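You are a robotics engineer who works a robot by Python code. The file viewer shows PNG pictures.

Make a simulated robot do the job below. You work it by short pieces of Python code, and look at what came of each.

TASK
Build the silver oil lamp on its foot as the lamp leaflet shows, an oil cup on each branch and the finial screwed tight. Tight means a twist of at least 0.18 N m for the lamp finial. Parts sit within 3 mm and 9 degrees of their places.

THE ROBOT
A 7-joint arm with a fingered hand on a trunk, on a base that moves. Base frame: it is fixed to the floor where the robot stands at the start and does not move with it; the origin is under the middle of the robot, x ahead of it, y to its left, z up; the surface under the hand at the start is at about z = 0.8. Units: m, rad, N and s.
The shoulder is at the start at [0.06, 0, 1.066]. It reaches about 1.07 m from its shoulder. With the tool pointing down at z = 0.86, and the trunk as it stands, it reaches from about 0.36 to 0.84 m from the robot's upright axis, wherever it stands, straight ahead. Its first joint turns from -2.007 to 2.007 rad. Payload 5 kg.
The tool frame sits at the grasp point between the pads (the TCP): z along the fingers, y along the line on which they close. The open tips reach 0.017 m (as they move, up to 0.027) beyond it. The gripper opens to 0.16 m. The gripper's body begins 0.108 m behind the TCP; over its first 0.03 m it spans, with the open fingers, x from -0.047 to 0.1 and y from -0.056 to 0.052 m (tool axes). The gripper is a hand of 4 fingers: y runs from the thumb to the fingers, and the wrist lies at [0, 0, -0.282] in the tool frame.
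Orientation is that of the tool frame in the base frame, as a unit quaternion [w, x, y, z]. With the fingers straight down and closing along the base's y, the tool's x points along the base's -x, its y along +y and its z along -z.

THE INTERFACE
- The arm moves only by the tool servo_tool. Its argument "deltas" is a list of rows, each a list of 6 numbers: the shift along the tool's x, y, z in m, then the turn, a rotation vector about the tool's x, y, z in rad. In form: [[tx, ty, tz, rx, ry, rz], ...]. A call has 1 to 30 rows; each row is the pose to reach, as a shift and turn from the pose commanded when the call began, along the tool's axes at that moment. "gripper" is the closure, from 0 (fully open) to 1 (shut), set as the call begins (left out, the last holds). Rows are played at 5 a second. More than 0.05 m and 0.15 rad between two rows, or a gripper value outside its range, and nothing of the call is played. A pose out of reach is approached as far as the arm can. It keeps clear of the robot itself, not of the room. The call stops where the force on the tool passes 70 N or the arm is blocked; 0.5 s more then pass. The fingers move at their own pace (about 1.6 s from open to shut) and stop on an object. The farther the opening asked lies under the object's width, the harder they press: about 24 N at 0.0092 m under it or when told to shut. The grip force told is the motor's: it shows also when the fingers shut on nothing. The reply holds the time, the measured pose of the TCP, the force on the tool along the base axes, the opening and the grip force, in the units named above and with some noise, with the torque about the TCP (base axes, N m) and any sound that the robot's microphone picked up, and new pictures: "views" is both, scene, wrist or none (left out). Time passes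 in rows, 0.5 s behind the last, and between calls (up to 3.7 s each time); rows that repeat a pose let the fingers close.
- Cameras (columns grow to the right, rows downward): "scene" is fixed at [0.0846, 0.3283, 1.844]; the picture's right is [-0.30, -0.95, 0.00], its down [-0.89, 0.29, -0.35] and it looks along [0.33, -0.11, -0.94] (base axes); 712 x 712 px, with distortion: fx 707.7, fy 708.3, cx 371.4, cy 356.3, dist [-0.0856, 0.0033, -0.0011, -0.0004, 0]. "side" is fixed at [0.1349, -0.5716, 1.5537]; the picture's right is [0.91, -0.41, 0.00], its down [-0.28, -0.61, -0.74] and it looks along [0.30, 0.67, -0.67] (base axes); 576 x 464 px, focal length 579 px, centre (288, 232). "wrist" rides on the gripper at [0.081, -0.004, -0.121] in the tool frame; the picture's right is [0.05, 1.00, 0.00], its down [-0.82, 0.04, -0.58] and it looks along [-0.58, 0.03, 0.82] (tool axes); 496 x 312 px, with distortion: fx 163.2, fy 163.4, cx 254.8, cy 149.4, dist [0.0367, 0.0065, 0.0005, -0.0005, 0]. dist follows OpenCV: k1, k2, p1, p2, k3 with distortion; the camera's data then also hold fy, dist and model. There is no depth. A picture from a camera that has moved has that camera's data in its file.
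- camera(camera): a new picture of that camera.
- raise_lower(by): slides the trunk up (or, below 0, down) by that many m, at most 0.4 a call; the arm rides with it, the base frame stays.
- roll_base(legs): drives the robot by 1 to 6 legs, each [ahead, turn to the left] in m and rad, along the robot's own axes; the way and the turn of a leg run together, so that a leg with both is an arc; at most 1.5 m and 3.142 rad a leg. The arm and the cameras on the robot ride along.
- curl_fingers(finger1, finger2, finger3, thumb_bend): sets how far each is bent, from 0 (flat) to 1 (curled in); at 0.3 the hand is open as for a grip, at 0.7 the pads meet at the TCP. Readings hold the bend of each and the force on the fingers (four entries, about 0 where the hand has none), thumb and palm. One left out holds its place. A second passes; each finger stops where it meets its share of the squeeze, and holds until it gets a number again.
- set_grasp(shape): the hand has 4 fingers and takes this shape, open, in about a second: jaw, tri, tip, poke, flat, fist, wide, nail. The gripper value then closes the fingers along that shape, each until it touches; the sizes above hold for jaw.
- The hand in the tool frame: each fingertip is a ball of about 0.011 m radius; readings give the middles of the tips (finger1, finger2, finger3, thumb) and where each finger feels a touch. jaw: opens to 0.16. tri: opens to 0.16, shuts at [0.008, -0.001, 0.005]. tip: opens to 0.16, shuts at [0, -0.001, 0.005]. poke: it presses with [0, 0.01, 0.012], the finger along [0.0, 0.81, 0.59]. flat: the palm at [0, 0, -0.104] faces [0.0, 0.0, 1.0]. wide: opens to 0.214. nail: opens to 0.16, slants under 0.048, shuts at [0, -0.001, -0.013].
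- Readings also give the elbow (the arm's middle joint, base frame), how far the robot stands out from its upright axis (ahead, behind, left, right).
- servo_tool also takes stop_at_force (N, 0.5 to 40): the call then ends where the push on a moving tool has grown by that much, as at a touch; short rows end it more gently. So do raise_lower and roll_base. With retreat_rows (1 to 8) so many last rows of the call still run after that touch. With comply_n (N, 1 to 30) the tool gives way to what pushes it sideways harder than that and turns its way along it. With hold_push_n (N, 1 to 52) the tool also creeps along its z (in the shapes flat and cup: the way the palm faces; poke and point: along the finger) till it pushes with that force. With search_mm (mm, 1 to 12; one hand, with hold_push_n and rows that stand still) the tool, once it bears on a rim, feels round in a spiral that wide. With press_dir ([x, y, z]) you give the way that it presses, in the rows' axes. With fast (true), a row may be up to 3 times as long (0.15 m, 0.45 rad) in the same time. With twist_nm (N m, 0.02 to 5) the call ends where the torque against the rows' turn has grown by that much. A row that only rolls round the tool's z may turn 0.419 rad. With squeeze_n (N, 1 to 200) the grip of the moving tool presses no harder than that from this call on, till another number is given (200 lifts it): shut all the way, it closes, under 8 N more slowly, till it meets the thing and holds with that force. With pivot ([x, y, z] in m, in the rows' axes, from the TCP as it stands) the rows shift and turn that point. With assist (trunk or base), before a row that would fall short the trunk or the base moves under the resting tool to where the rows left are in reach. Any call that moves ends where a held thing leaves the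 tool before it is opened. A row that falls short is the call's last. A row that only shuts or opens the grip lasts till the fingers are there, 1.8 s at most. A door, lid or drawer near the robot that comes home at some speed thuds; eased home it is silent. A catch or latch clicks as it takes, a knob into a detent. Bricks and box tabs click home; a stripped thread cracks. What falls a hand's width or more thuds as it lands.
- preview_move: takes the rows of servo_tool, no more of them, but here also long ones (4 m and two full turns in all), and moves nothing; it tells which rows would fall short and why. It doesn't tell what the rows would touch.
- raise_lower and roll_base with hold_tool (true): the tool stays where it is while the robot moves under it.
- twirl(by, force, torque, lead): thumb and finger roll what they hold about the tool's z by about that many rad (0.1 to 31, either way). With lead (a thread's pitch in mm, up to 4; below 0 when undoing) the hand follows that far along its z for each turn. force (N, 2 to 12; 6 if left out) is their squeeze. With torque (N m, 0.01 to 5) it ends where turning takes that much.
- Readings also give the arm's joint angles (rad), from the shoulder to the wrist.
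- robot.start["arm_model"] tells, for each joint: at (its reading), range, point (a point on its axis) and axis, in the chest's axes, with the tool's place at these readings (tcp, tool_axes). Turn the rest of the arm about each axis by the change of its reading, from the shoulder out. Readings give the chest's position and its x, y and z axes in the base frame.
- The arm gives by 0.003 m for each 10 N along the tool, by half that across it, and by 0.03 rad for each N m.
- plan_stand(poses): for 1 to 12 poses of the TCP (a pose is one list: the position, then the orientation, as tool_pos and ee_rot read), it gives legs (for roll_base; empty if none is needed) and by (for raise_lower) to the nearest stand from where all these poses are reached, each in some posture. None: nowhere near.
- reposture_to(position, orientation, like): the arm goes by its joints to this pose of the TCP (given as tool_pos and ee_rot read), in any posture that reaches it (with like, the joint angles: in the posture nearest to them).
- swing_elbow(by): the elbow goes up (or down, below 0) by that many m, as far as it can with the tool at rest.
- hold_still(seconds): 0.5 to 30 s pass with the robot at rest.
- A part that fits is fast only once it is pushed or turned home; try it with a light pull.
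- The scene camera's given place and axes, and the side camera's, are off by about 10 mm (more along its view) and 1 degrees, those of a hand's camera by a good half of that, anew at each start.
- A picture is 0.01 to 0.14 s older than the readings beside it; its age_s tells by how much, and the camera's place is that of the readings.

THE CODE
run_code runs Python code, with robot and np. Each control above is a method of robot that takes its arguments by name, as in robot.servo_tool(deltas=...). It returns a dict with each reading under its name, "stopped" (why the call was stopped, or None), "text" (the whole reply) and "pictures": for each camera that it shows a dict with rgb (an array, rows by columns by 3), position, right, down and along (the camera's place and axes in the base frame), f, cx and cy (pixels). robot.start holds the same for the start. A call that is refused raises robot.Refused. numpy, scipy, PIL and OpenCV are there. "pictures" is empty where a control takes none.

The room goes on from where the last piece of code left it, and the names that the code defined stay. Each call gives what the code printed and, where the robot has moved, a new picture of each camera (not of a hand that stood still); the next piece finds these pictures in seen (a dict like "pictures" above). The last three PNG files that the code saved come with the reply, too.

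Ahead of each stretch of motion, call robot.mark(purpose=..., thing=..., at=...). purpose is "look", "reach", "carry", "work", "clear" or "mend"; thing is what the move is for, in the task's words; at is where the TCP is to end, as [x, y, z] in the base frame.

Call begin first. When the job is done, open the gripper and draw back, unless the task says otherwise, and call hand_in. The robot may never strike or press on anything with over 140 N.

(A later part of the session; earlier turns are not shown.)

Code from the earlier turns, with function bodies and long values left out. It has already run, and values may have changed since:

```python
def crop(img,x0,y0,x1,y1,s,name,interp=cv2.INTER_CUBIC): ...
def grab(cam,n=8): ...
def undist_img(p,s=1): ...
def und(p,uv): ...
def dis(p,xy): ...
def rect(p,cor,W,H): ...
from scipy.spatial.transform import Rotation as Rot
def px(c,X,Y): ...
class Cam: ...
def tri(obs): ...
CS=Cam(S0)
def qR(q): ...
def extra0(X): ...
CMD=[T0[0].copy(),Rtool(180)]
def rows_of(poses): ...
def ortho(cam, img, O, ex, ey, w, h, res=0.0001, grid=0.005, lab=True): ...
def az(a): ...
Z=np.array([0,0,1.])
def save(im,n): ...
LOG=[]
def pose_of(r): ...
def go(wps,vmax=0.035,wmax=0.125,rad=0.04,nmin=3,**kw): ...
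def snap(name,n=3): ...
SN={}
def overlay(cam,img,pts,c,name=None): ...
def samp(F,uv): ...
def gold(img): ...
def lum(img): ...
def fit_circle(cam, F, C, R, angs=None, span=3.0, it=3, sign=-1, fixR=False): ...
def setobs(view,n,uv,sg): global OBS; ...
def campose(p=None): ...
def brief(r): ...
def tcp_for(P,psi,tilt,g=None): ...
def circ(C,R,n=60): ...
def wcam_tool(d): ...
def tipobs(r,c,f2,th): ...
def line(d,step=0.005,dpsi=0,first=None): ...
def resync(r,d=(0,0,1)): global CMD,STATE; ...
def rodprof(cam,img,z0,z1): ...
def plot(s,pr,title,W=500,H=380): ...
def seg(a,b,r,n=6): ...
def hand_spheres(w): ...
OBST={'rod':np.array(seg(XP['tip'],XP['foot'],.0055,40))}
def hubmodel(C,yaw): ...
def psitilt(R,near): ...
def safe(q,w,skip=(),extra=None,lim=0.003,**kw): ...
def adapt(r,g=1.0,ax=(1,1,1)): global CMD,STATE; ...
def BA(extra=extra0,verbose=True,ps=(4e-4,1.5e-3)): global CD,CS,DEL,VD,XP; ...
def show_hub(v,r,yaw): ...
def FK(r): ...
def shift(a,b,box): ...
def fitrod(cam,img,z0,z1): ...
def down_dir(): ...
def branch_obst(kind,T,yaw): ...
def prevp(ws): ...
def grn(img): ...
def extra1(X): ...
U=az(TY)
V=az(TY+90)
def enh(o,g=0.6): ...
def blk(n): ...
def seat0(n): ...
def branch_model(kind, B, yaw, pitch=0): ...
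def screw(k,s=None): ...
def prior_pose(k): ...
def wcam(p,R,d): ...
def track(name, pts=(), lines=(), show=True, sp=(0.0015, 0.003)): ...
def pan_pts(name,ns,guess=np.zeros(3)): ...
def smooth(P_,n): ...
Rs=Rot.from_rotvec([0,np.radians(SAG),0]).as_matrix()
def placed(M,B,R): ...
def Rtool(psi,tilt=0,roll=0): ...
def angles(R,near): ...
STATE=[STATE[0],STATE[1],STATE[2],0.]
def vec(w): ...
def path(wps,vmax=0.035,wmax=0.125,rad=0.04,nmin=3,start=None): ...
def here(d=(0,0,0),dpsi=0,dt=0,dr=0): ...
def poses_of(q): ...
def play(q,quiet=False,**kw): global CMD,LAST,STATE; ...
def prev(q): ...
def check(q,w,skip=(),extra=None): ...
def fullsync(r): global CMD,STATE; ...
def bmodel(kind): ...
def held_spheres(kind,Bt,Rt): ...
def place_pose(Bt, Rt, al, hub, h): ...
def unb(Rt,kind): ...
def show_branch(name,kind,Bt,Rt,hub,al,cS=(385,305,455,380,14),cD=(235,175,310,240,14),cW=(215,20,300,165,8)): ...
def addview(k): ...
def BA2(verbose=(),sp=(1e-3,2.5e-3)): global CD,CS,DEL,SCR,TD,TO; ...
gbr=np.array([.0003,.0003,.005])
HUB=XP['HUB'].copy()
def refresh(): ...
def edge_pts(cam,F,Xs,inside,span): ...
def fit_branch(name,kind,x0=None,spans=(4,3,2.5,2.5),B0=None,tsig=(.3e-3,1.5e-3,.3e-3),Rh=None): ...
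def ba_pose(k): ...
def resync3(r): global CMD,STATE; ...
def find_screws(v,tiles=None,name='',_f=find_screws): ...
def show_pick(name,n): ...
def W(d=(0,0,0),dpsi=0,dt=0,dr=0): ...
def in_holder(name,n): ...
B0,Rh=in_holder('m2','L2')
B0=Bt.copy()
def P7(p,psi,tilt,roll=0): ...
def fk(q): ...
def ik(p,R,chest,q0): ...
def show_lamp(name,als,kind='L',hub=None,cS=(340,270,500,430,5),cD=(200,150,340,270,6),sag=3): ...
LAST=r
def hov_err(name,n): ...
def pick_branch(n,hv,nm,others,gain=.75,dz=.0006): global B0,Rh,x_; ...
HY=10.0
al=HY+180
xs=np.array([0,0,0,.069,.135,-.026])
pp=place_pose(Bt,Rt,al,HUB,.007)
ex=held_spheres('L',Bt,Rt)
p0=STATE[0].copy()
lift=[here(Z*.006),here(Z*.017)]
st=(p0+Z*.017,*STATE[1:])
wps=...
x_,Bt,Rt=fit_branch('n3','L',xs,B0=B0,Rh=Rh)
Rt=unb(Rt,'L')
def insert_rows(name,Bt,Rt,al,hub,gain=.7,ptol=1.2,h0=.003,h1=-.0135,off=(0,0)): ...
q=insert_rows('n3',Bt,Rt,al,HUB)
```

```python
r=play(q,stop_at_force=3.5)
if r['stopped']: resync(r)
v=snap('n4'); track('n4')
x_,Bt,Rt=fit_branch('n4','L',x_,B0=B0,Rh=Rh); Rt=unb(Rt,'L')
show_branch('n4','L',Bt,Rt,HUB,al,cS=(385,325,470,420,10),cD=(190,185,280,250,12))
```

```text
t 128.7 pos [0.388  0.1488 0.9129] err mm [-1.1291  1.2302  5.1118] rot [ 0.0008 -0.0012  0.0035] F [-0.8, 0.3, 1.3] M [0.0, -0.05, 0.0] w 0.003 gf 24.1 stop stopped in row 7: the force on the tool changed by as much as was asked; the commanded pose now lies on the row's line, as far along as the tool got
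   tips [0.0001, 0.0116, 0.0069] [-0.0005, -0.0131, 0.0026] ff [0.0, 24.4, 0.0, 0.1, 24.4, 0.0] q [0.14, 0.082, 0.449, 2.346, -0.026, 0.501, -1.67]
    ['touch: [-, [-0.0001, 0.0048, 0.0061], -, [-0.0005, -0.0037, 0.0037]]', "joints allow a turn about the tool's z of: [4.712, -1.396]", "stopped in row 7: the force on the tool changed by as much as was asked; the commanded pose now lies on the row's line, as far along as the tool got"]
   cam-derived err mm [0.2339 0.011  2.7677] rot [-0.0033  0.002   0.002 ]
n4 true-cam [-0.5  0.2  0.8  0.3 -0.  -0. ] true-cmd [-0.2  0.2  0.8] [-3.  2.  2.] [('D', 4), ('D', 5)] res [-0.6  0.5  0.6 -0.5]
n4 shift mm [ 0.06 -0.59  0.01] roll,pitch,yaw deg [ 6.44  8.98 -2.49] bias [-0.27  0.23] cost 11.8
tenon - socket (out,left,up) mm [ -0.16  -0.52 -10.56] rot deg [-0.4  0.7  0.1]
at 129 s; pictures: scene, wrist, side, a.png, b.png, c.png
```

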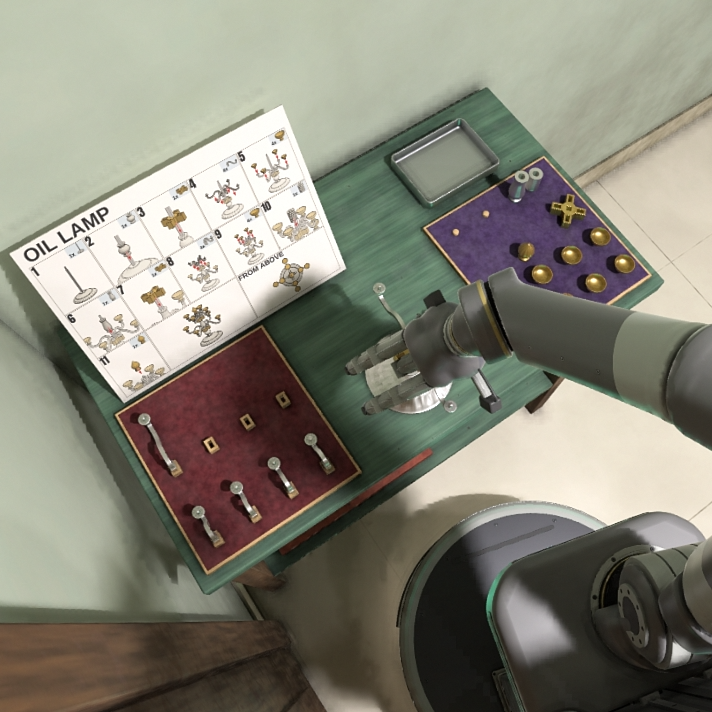

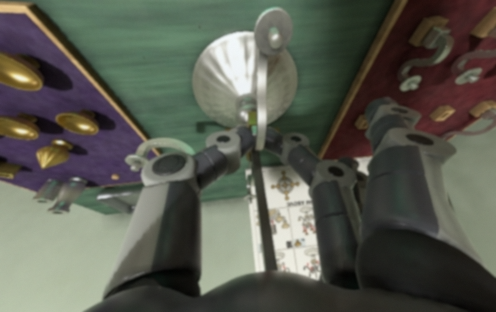

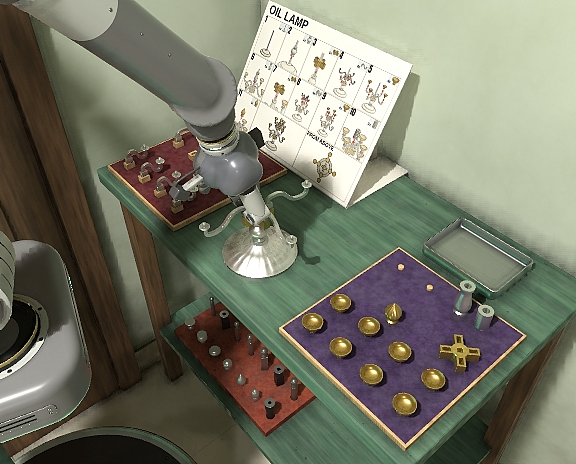

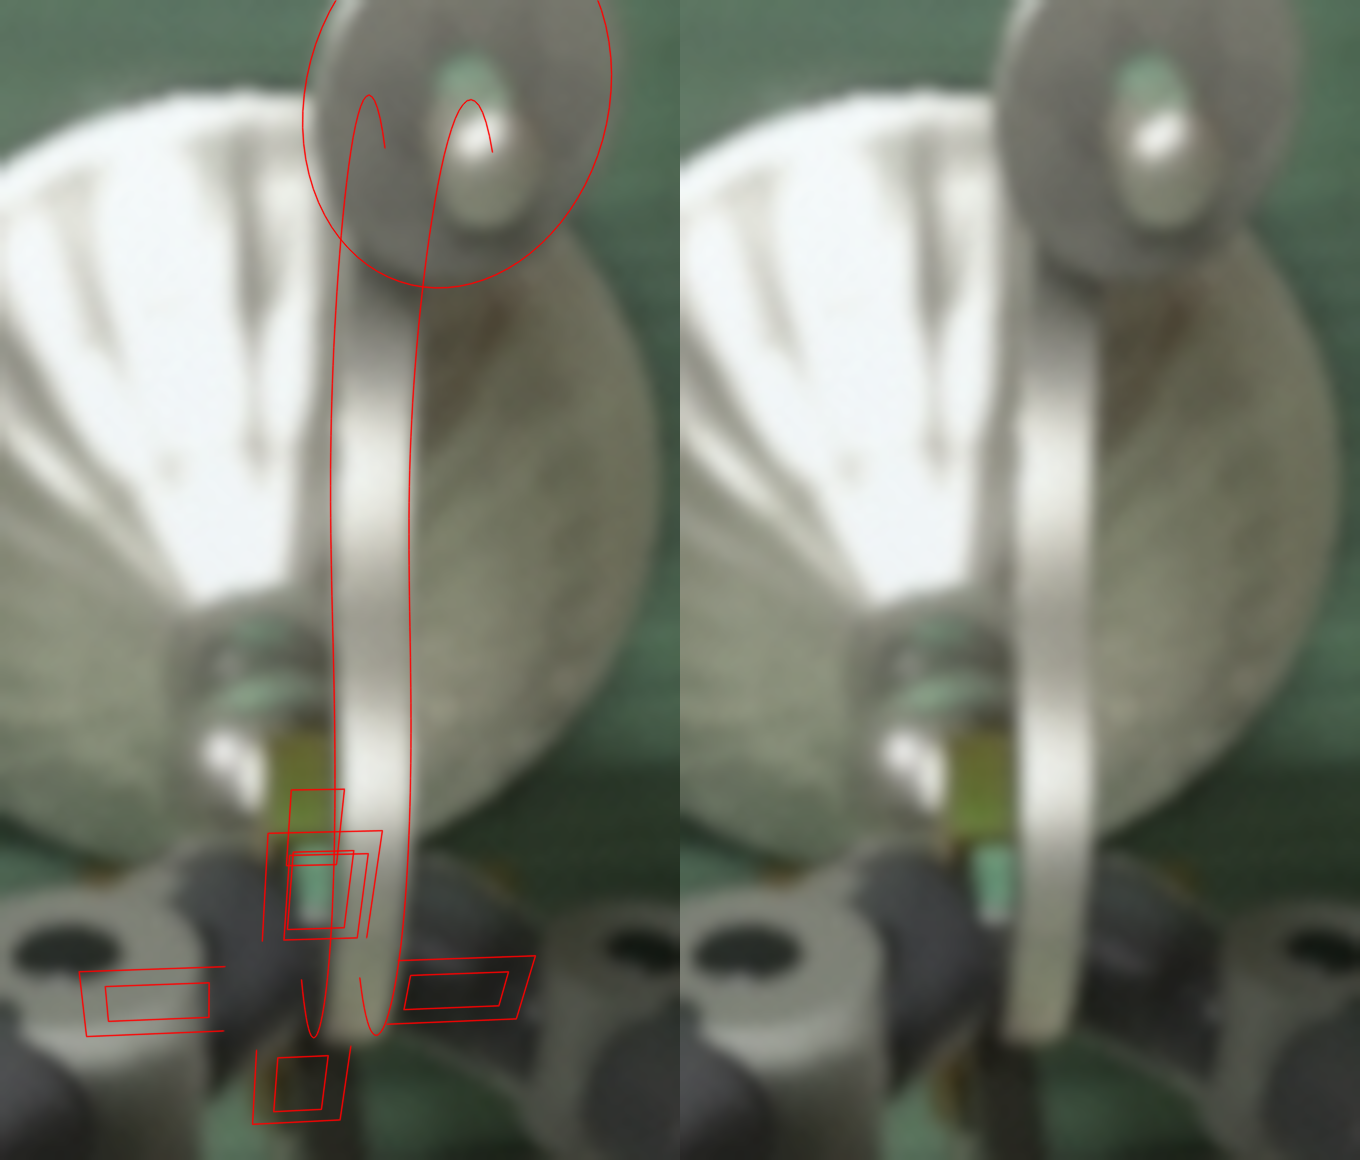

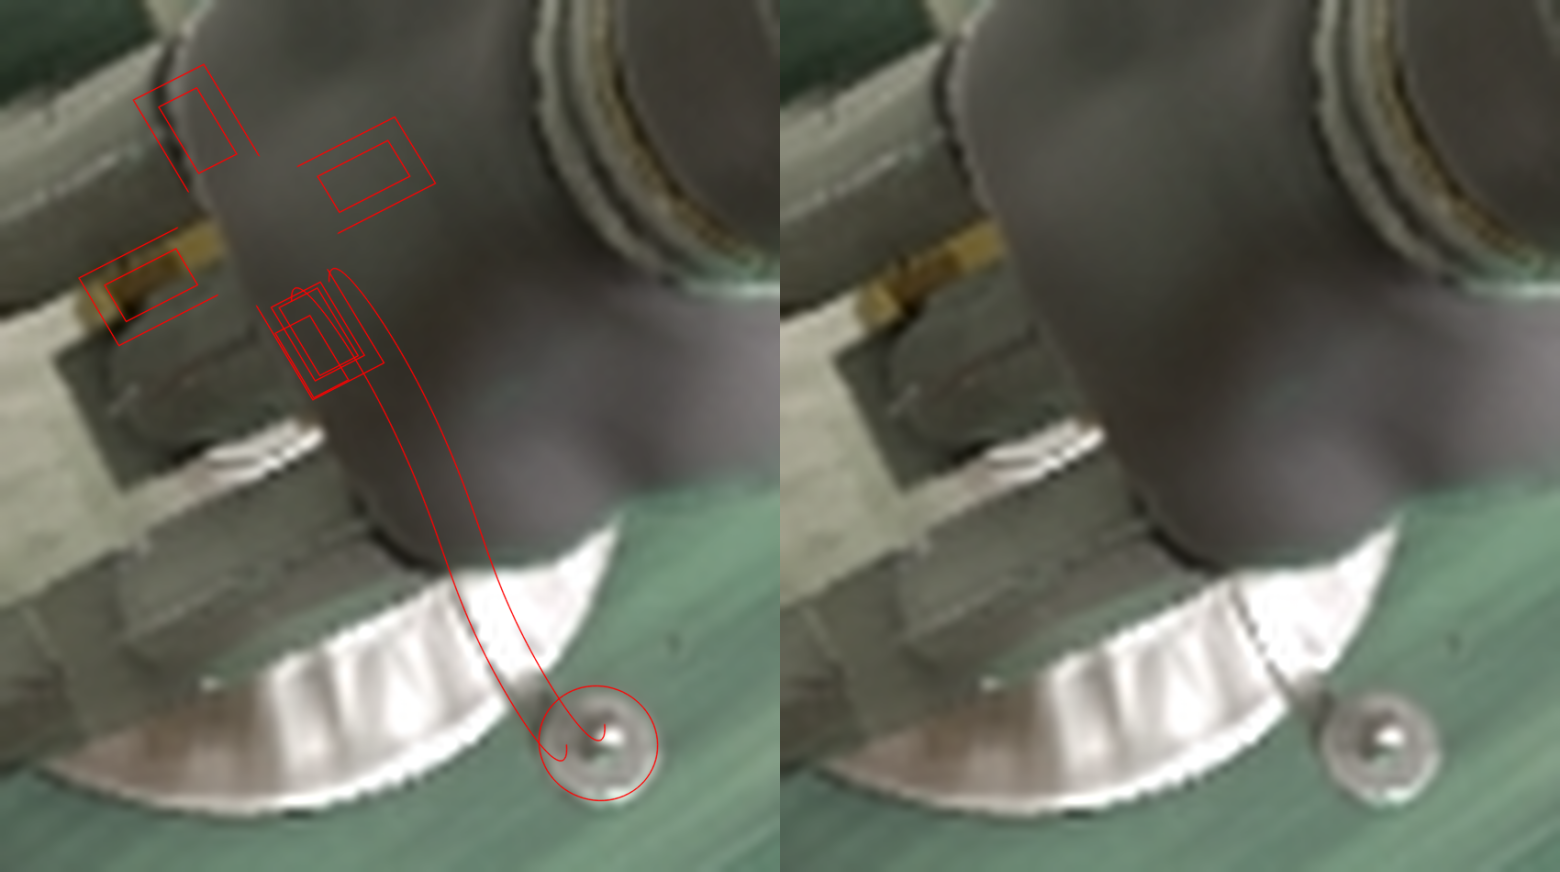

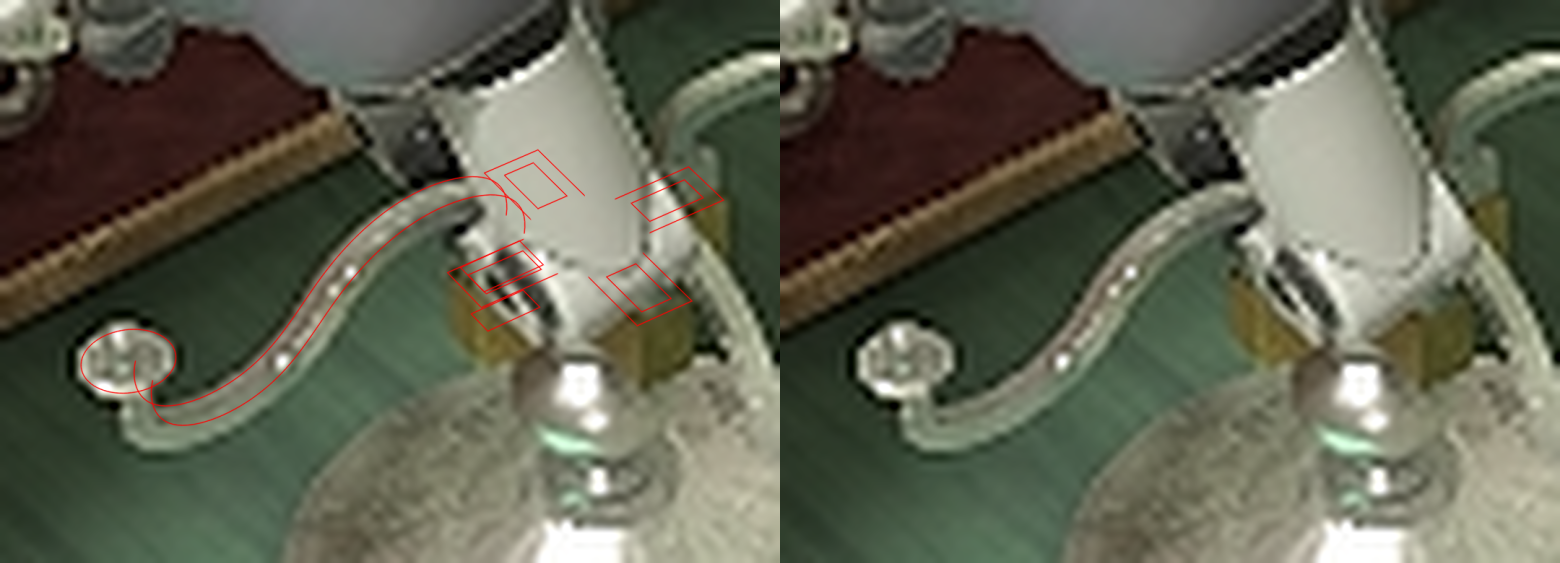

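```python
def release_branch(al,kind,thing,key,hub,out=.028,up=.055,dpsi=0):
    OBST[key]=branch_obst(kind,hub+az(al)*.0198,al); p0=STATE[0].copy()
    w1=(p0+az(al)*out+Z*up,STATE[1]+dpsi,STATE[2]+2,STATE[3]*.5)
    robot.mark(purpose='clear',thing=thing,at=list(map(float,w1[0])))
    q=np.vstack([[here()],[here()],path([w1],vmax=.025)])
    return safe(q,.03,gripper=.81,lim=-.001)
r=release_branch(al,'L','long branch 3','B2',HUB)
v=snap('n5'); track('n5'); show_lamp('n5',[HY,HY-90,HY+180],cD=(180,150,340,270,5))
gp=tcp_for(blk('L4'),15.8,26,gbr); hov=gp+Z*.028
wps=[(np.array([.345,.24,.985]),135,19,0),(np.array([.355,.40,.955]),65,23,0),(hov+Z*.04-V*.025,20,26,0),(hov,15.8,26,0)]
q=path(wps,vmax=.035,wmax=.142,rad=.05); print(len(q),prev(q),check(q,.03))
```

```text
7 rows; every row is in reach {'rod': (0.0037, [-0.032, 0.019, -0.122], [0.389, 0.148, 0.911]), 'hub': (0.001, [0.0, -0.028, 0.005], [0.389, 0.148, 0.911]), 'B3': (0.0004, [0.0, -0.028, 0.005], [0.389, 0.148, 0.911]), 'B2': (0.0083, [0.0, 0.026, 0.005], [0.389, 0.148, 0.911])}
t 131.3 pos [0.3611 0.1438 0.9633] err mm [-0.4545  1.0924 -2.2558] rot [ 0.0009  0.0014 -0.005 ] F [0.6, -0.2, -0.5] M [-0.01, 0.0, -0.02] w 0.0307 gf 0.0 stop None
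   tips [0.0001, 0.0261, 0.0061] [0.0001, -0.028, 0.0041] ff [0.0, 0.0, 0.0, 0.0, 0.1, 0.0] q [0.122, -0.129, 0.452, 2.386, -0.035, 0.644, -1.688]
    ["joints allow a turn about the tool's z of: [3.84, -1.396]"]
   cam-derived err mm [-0.6122 -0.5687 -0.0942] rot [-0.0001  0.002  -0.0037]
n5 true-cam [-1.1  0.9 -0.8 -0.2 -0.6 -0.4] true-cmd [-1.7  0.3 -0.9] [-0.3  1.4 -4.1] [('D', 4), ('D', 5)] res [-0.3 -0.   0.5  0. ]
25 every row is in reach {'L4': (0.0142, [0.0, 0.026, 0.005], [0.372, 0.541, 0.867])}
at 131 s; pictures: scene, wrist, side, b.png, c.png
```

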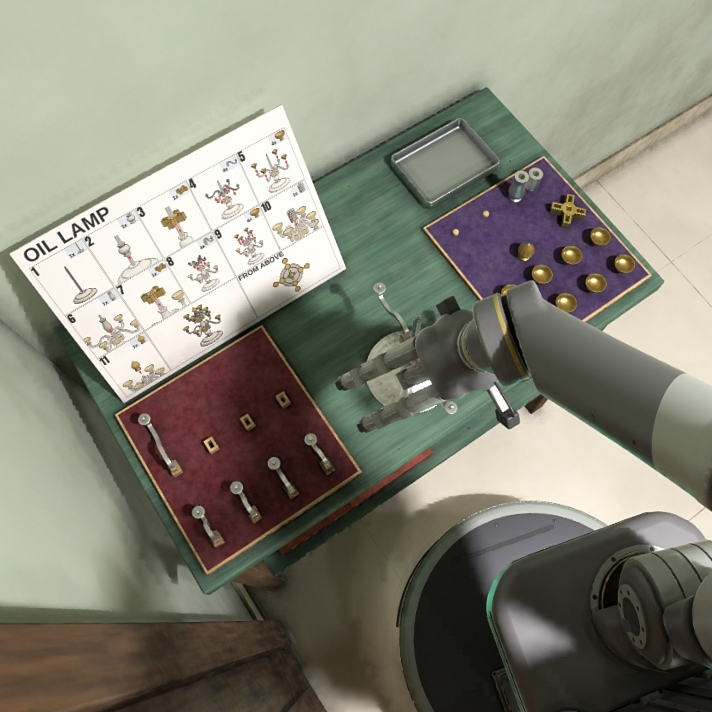

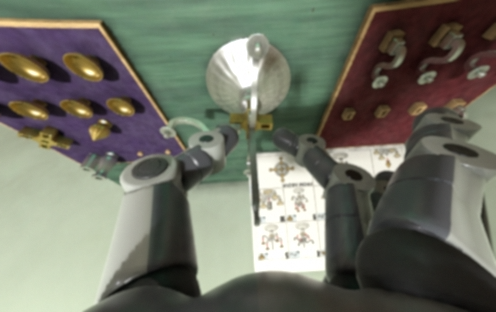

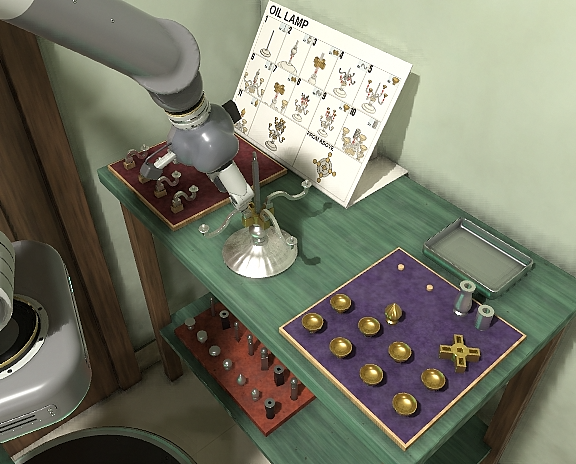

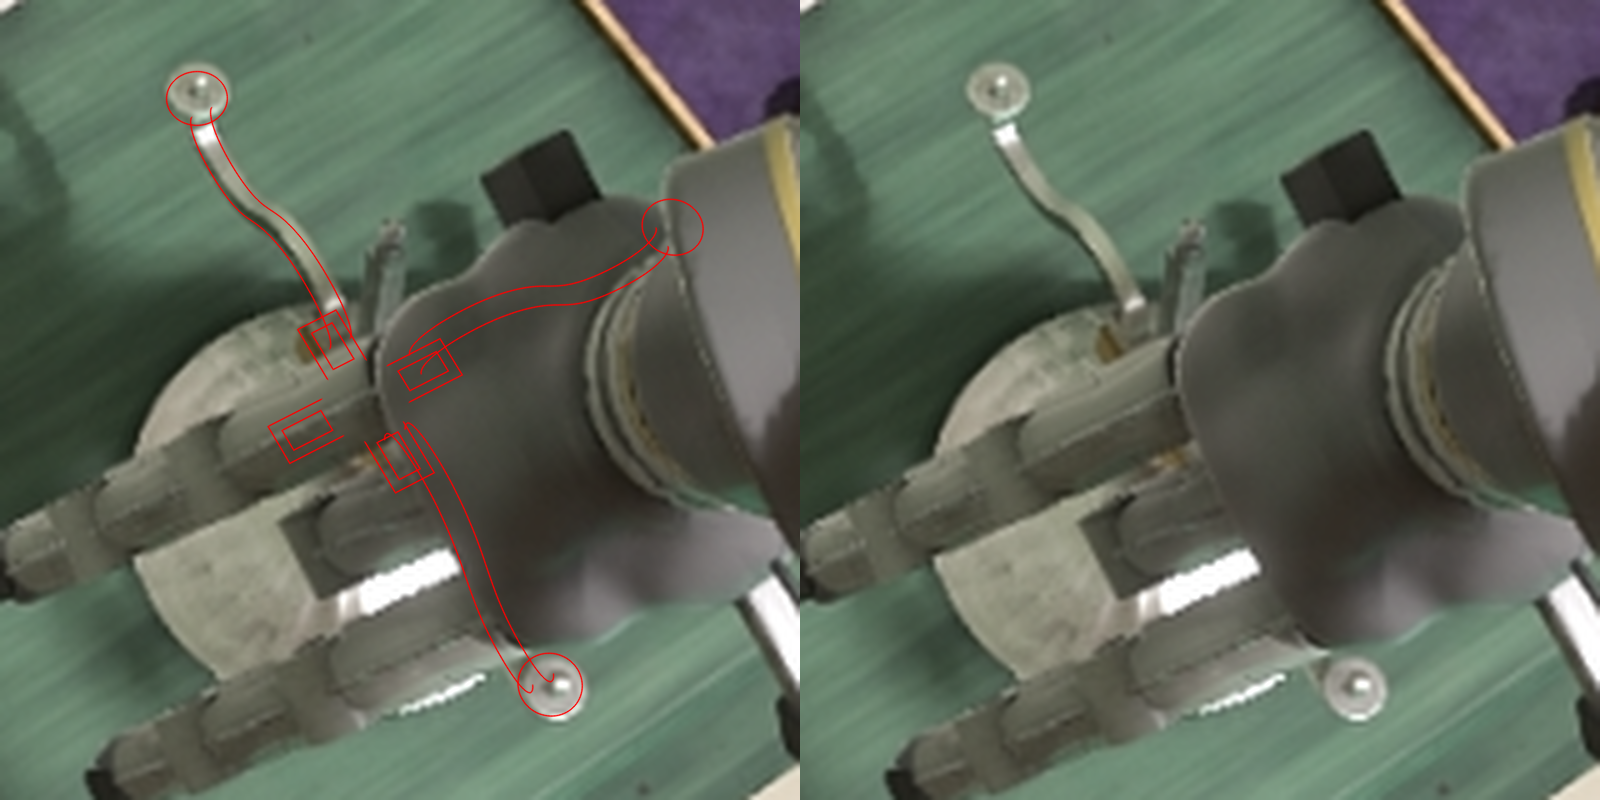

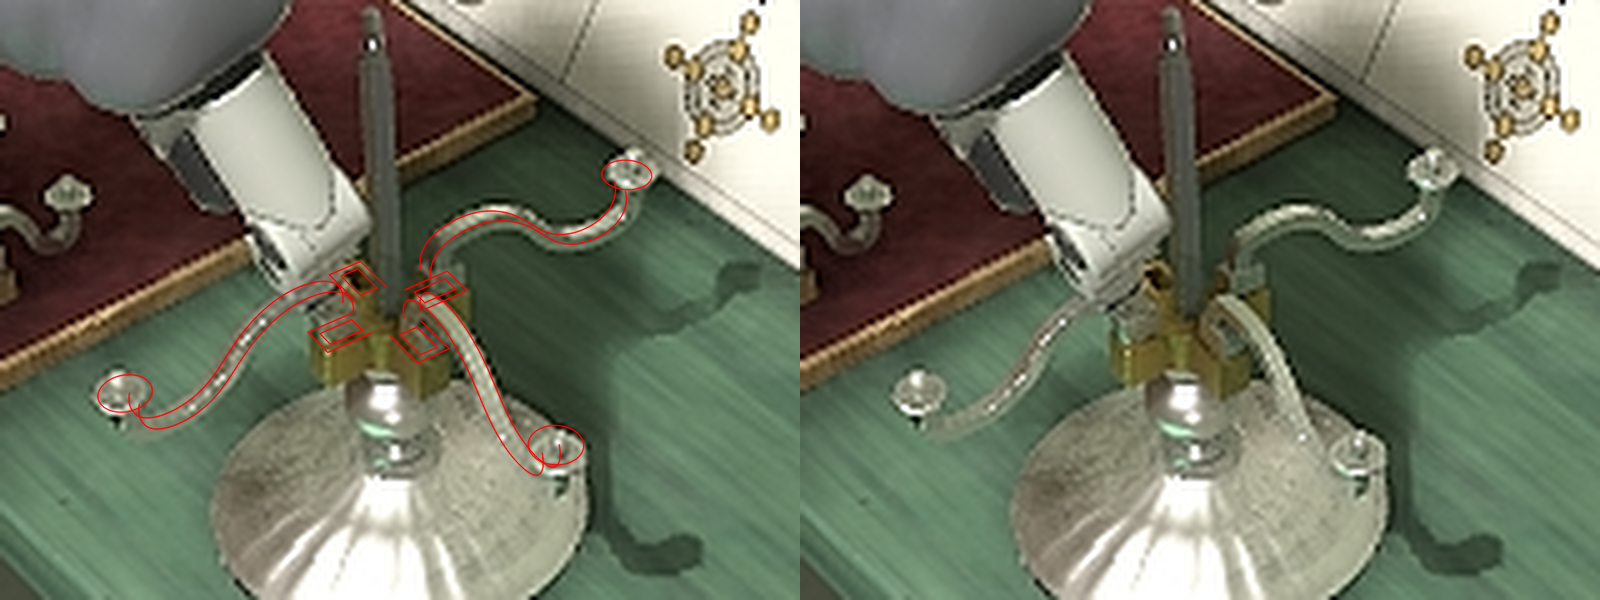

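```python
def onz(cam,uv,z):
    d=cam.ray(np.array(uv,float)); return cam.t+d*(z-cam.t[2])/d[2]
crop(SN['n5']['S']['rgb'],180,540,320,680,7,'a.png')
for uv in[(237,583),(258,618),(243,583),(264,618)]:
    print(uv,[round(float(onz(CS,uv,z)@V),3) for z in(0,.08,.12)])
print('table edge',onz(CS,(205,592),.803)@V,'L4',XP['L4']@V,'mat',XP['rm2']@V)
# wall lines drawn in side and scene
pts={}
for vv in(.50,.55,.60):
    pts['w%g'%vv]=np.array([V*vv+U*u for u in np.linspace(.2,.5,10)])
save(overlay(CS,SN['n5']['S']['rgb'],pts,(180,540,320,680,7)),'b.png')
crop(SN['n5']['D']['rgb'],0,0,330,464,2,'c.png')
```

```text
(237, 583) [0.527, 0.517, 0.513]
(258, 618) [0.528, 0.518, 0.513]
(243, 583) [0.515, 0.505, 0.501]
(264, 618) [0.515, 0.506, 0.501]
table edge 0.47314743860596137 L4 0.4186333597158794 mat 0.45706670340975053
at 131 s; pictures: a.png, b.png, c.png
```

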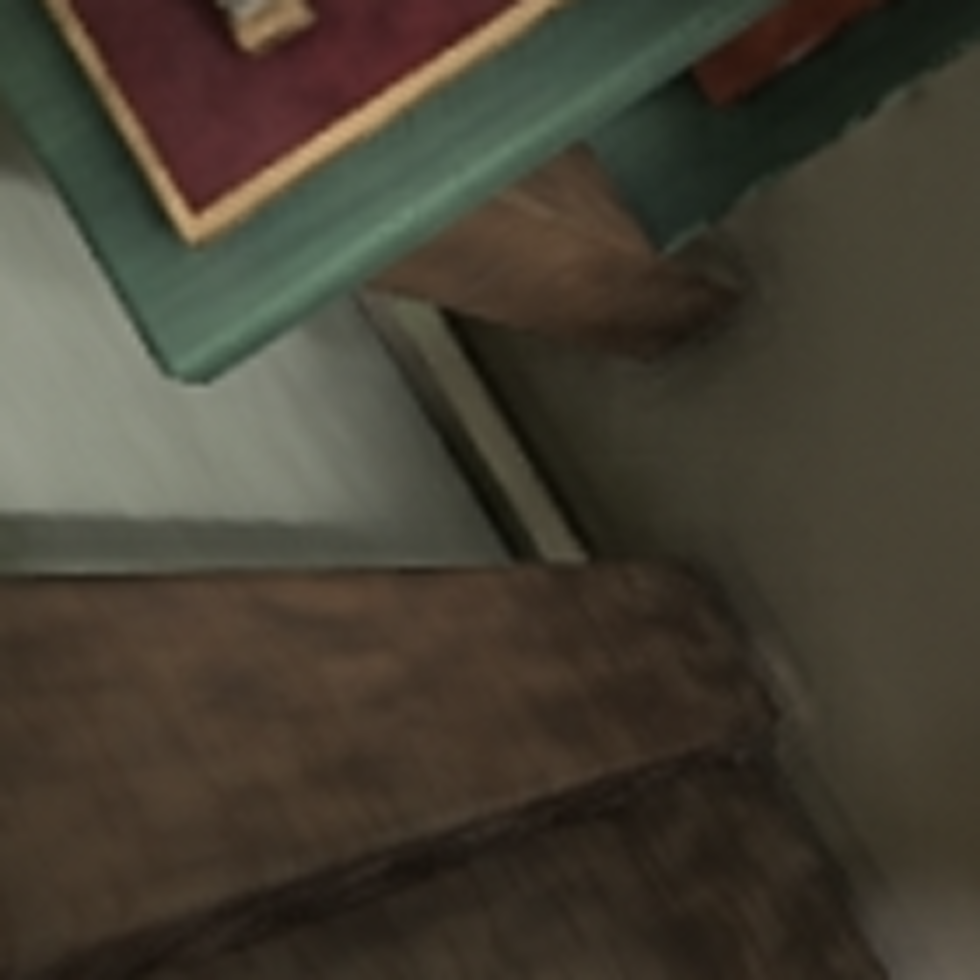

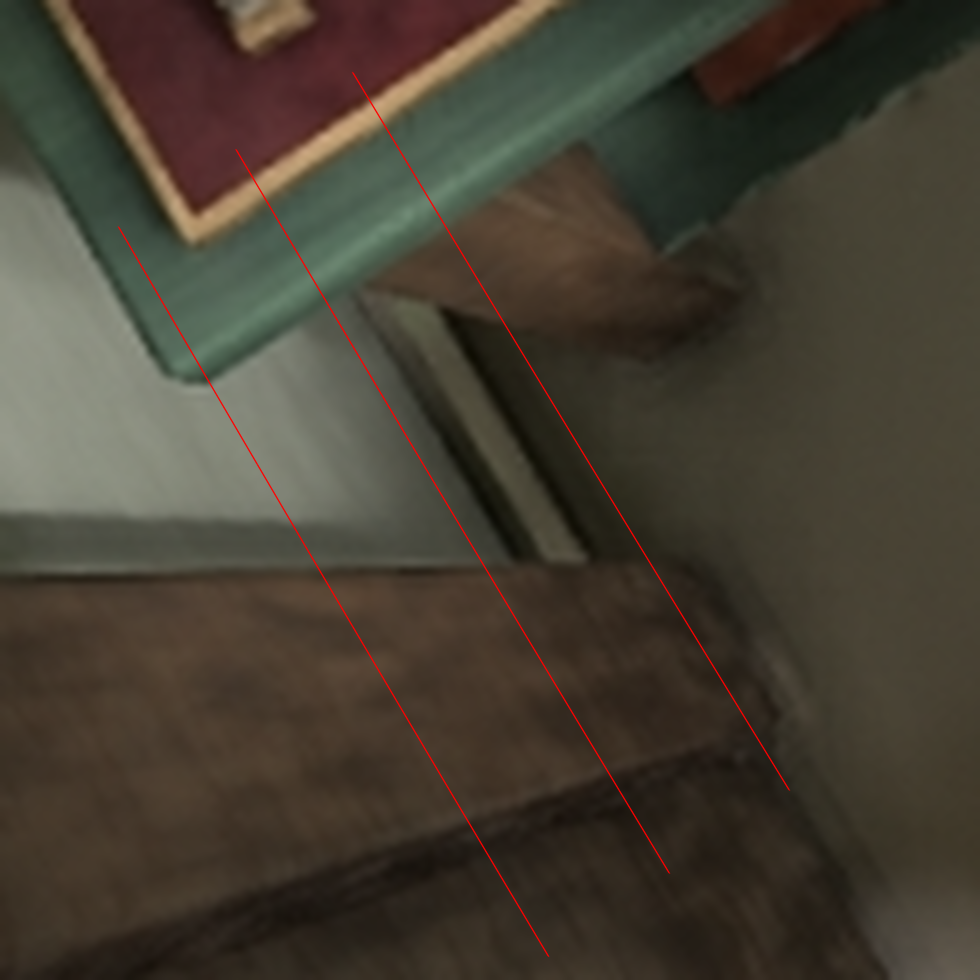

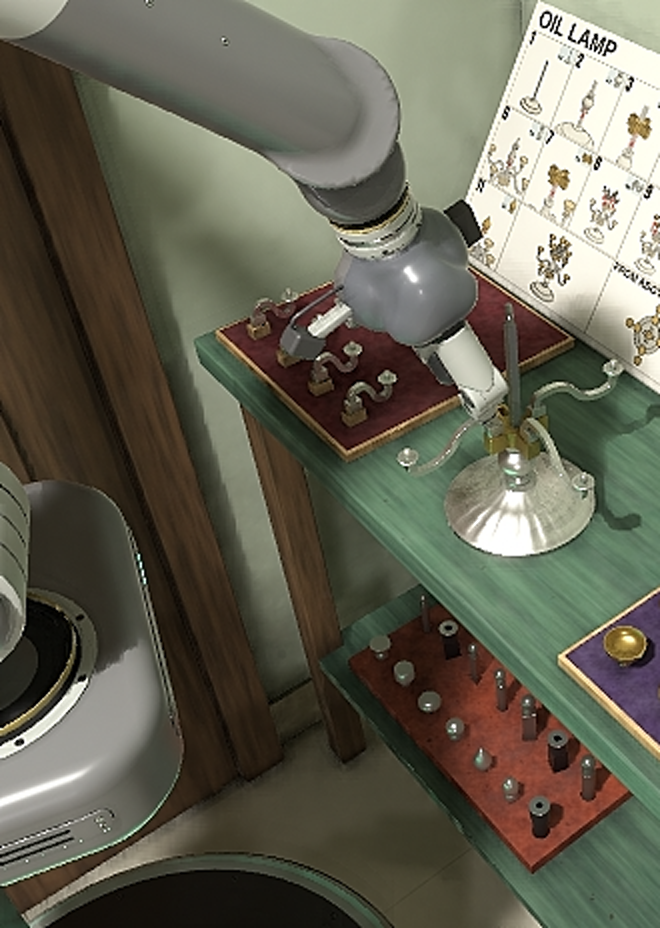

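```python
robot.mark(purpose='reach',thing='long branch 4',at=list(map(float,gp)))
r=safe(q,.03,lim=.008)
v=snap('o0'); pts=pan_pts('o0',['L4']); track('o0',pts); show_pick('o0','L4')
```

```text
25 rows; every row is in reach {'L4': (0.0142, [0.0, 0.026, 0.005], [0.372, 0.541, 0.867])}
t 136.9 pos [0.3685 0.5422 0.8666] err mm [-3.2002  1.6364 -0.3496] rot [-0.0026  0.004   0.0005] F [-0.5, 0.9, 0.0] M [0.02, -0.01, -0.01] w 0.0308 gf 0.1 stop None
   tips [0.0001, 0.0261, 0.0061] [0.0001, -0.028, 0.0041] ff [0.1, 0.1, 0.0, 0.0, 0.0, 0.0] q [-0.726, 1.265, 0.473, 0.524, -0.948, 2.203, 1.48]
    ["joints allow a turn about the tool's z of: [1.571, -4.538]"]
   cam-derived err mm [-2.9614  1.2867  0.1353] rot [ 0.0005  0.0045 -0.0023]
L4 [-0.5 -0.2] -0.4 0.19
o0 true-cam [ 0.2  0.3 -0.5 -3.1 -0.8 -0.1] true-cmd [-2.8  1.5 -0.4] [-2.6  3.7 -2.4] [('S', 3), ('S', 4), ('D', 2), ('D', 3)] res [-0.2 -0.   1.  -0.5 -0.2 -0.1 -0.1 -0.2  0.4  0. ]
pinch - block (u,v,z) mm [-2.26  2.23 27.61] angles [15.7 26.2 -0.1]
at 137 s; pictures: scene, wrist, side, a.png
```

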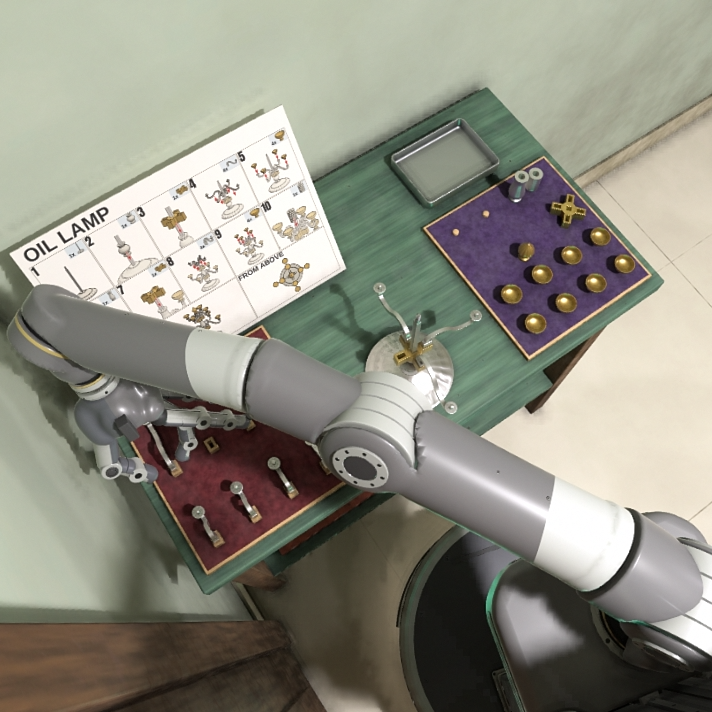

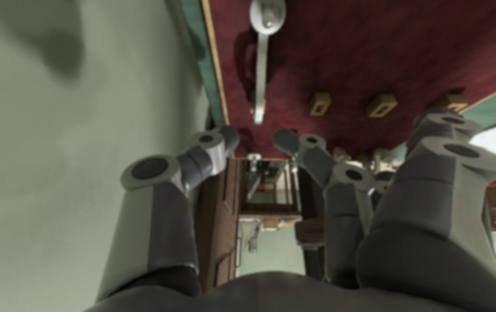

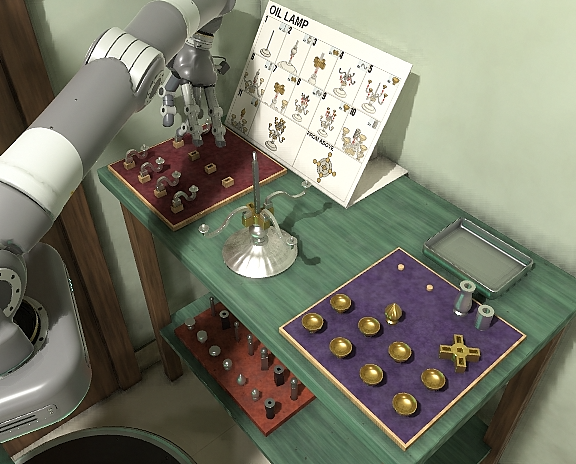

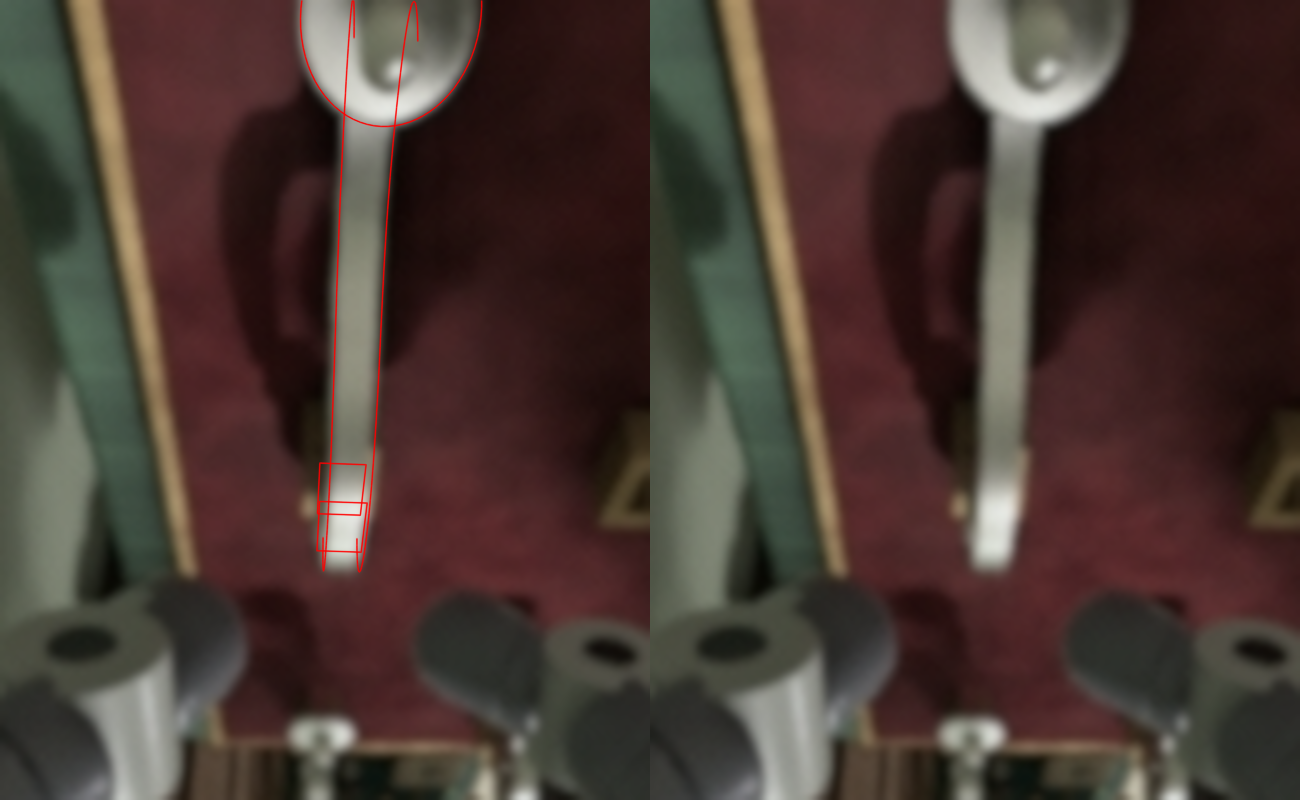

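```python
pick_branch('L4','o0','o1',[],gain=.9,dz=.0009)
```

```text
5 rows; every row is in reach {'L4': (0.0092, [0.0, -0.028, 0.005], [0.374, 0.539, 0.84])}
t 138.2 pos [0.3727 0.5393 0.8387] err mm [-1.5009  0.1141 -1.5419] rot [-0.0024  0.0021  0.0006] F [-1.2, -0.3, -0.3] M [0.01, 0.0, -0.02] w 0.0308 gf 0.1 stop None
   tips [0.0001, 0.0261, 0.0061] [0.0001, -0.028, 0.0041] ff [0.1, 0.0, 0.0, 0.0, 0.1, 0.1] q [-0.714, 1.29, 0.478, 0.548, -0.92, 2.133, 1.51]
    ["joints allow a turn about the tool's z of: [1.571, -4.538]"]
   cam-derived err mm [-2.5463 -0.7824  0.414 ] rot [-0.0003  0.0023 -0.0007]
L4 [-0.8 -0.5] 0.44 0.54
o1a true-cam [ 0.5  0.4 -0.6 -0.1 -0.1  0.2] true-cmd [-2.1 -0.4 -0.2] [-0.5  2.2 -0.5] [('S', 3), ('S', 4), ('D', 2), ('D', 3)] res [ 0.   0.1 -0.1 -0.2 -0.2  0.6 -0.  -0.4]
at block [-0.09 -1.85  1.13]
Traceback (most recent call last):
  File "code92", line 1, in <module>
    pick_branch('L4','o0','o1',[],gain=.9,dz=.0009)
    ~~~~~~~~~~~^^^^^^^^^^^^^^^^^^^^^^^^^^^^^^^^^^^^
  File "code84", line 8, in pick_branch
    assert np.abs(e).max()<.0018
           ^^^^^^^^^^^^^^^^^^^^^
AssertionError
at 138 s; pictures: scene, wrist, side
```

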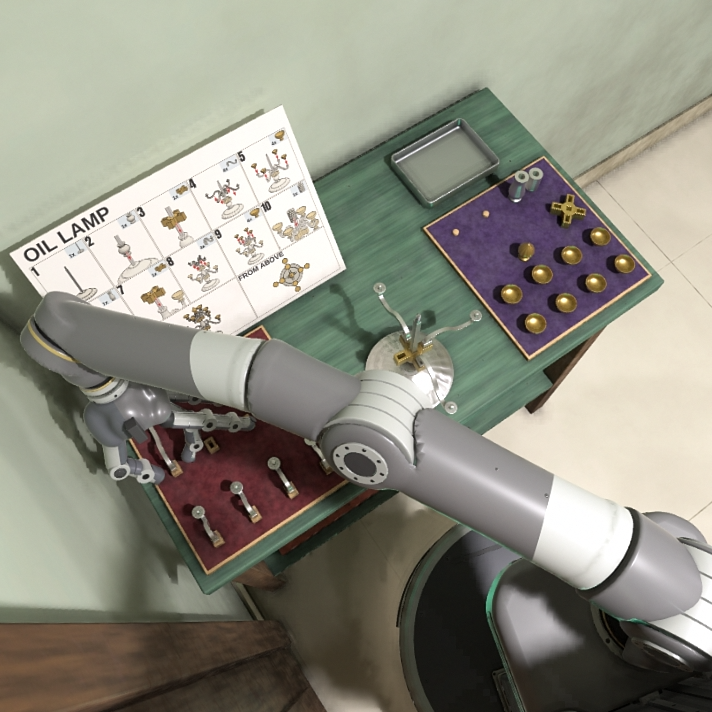

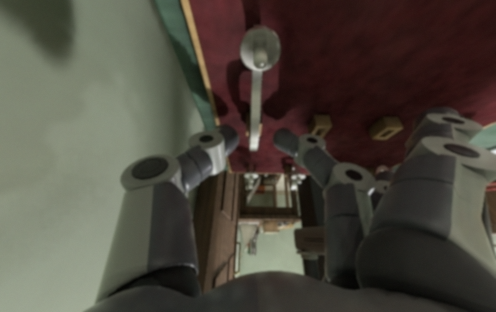

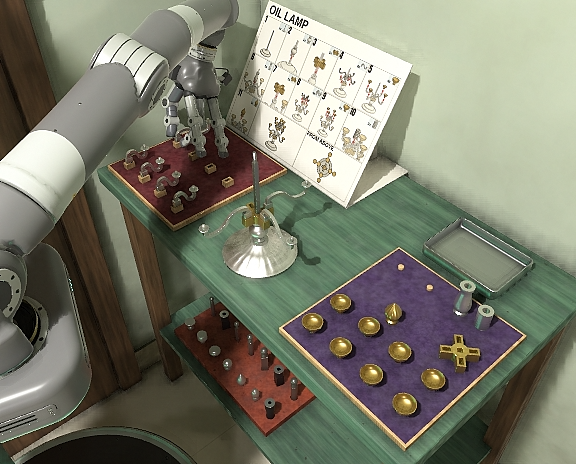

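```python
def close_branch(n,nm,others,d):
    global B0,Rh,x_
    r=play([here(d)]*7,gripper=1,squeeze_n=24)
    snap(nm+'b'); track(nm+'b',pan_pts(nm+'b',others))
    B1,Rh=in_holder(nm+'b',n); print('B1',B1,in_holder(nm+'a',n)[0]); B0=(B1+in_holder(nm+'a',n)[0])/2; B0[1]=.0003
    x_,_,_=fit_branch(nm+'b',n[0],None,B0=B1,Rh=Rh); OBST.pop(n,None)
close_branch('L4','o1',[],V*.0015)
```

```text
t 140.1 pos [0.3711 0.5412 0.8385] err mm [-2.6925  0.5708 -1.7419] rot [-0.0024  0.0021  0.0006] F [-1.1, -1.7, 0.2] M [-0.02, -0.01, 0.02] w 0.006 gf 23.8 stop None
   tips [-0.0002, 0.0121, 0.0053] [0.0002, -0.0144, 0.0026] ff [0.1, 21.2, 0.0, 0.0, 20.2, 0.1] q [-0.721, 1.299, 0.475, 0.531, -0.925, 2.145, 1.503]
    ['mean force: [-0.06, -0.52, -0.05]', 'touch: [-, [-0.0002, 0.0057, 0.0052], -, [-0.0002, -0.0043, 0.0036]]', "joints allow a turn about the tool's z of: [1.571, -4.538]"]
   cam-derived err mm [-2.2187  2.1369 -1.7518] rot [-0.0012  0.0056 -0.0018]
o1b true-cam [-0.3 -1.6  0.1  0.5 -0.   0. ] true-cmd [-2.5  0.5 -1.6] [-0.7  5.6 -1.8] [('S', 3), ('S', 4), ('D', 3)] res [ 0.1  0.4 -0.3 -0.3  0.1  0.1]
B1 [0.0004 0.001  0.0046] [ 0.0009 -0.0016  0.006 ]
o1b shift mm [-0.06  0.19  0.08] roll,pitch,yaw deg [ 1.4   1.09 -0.36] bias [0.03 0.67] cost 19.5
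at 140 s; pictures: scene, wrist, side
```

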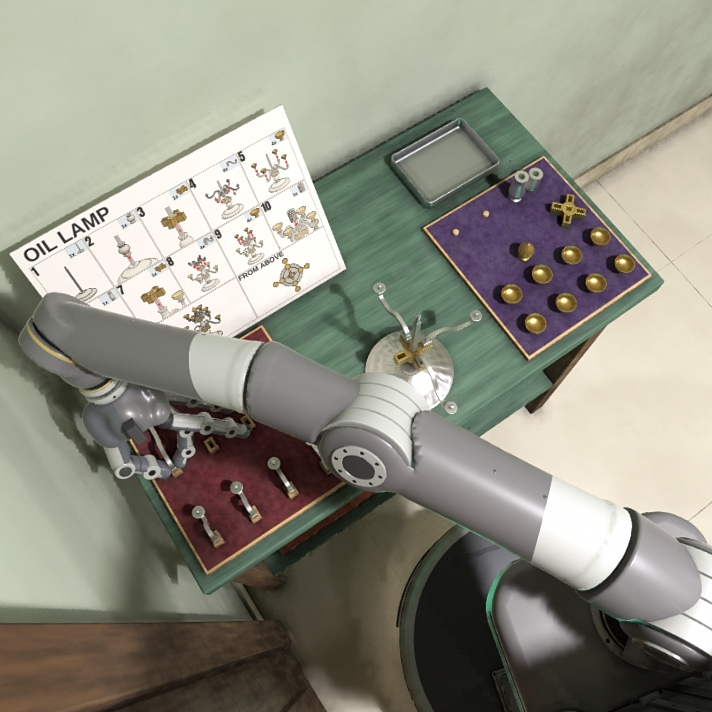

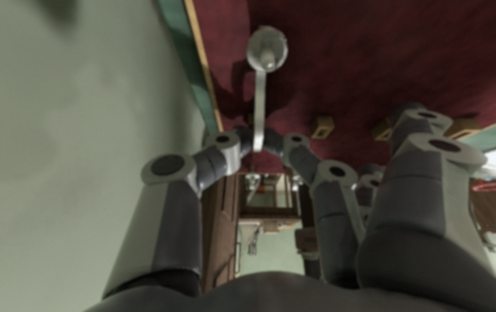

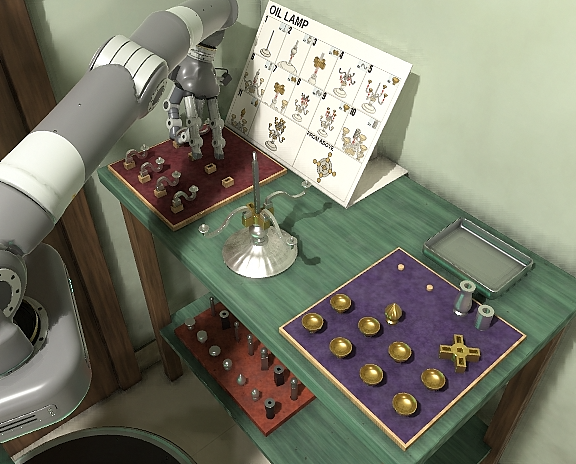

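```python
print(LAST['bend'])
r=robot.curl_fingers(finger1=0,finger3=0); LAST=r; LOG.append(r); print(r['text'])
snap('o2'); track('o2'); B1,Rh=in_holder('o2','L4'); print(B1)
x_,_,_=fit_branch('o2','L',None,B0=B1,Rh=Rh)
```

```text
[0.13, 0.7, 0.12, 0.68]
time: 141.0
tool_pos: [0.3711, 0.5412, 0.8386]
ee_rot: [0.032, 0.965, 0.134, -0.224]
contact_force: [-0.7, -3.1, 0.0]
mean force: [-1.34, -1.63, -0.14]
moment: [-0.04, -0.03, 0.07]
grip_width: 0.1294
gripper_force: 20.2
shape: fingers
bend: [0.01, 0.7, 0.03, 0.68]
finger forces: [0.1, 21.3, 0.0, 0.0, 19.9, 0.0]
fingertips: [[0.0304, 0.126, -0.0163], [-0.0002, 0.0121, 0.0053], [-0.03, 0.121, -0.0113], [0.0002, -0.0144, 0.0026]]
touch: [-, [-0.0002, 0.0048, 0.0055], -, [0.0002, -0.0051, 0.0032]]
joint angles: [-0.721, 1.299, 0.475, 0.531, -0.925, 2.145, 1.503]
elbow: [0.2499, 0.2642, 1.1352]
trunk travel left (down, up): [-0.675, 0.315]
robot x, y, heading: [-0.0888, 0.0001, -0.004]
stands out: [0.638, 0.302, 0.637, 0.345]
chest position: [-0.0838, 0.0017, 1.0649]
chest axes: [[1.0, -0.002, -0.0001], [0.002, 1.0, -0.0003], [0.0001, 0.0003, 1.0]]
o2 true-cam [-0.2 -1.4  0.2  0.6 -0.  -0.3] true-cmd [-2.3  0.8 -1.5] [-0.7  5.2 -1.9] [('S', 3), ('S', 4), ('D', 3)] res [-0.3 -0.1  0.1  0.2  0.1  0.1]
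[0.0003 0.0012 0.0048]
o2 shift mm [-0.05  0.4   0.07] roll,pitch,yaw deg [ 1.44  1.21 -0.45] bias [0.05 0.6 ] cost 24.3
at 141 s; pictures: scene, wrist, side
```

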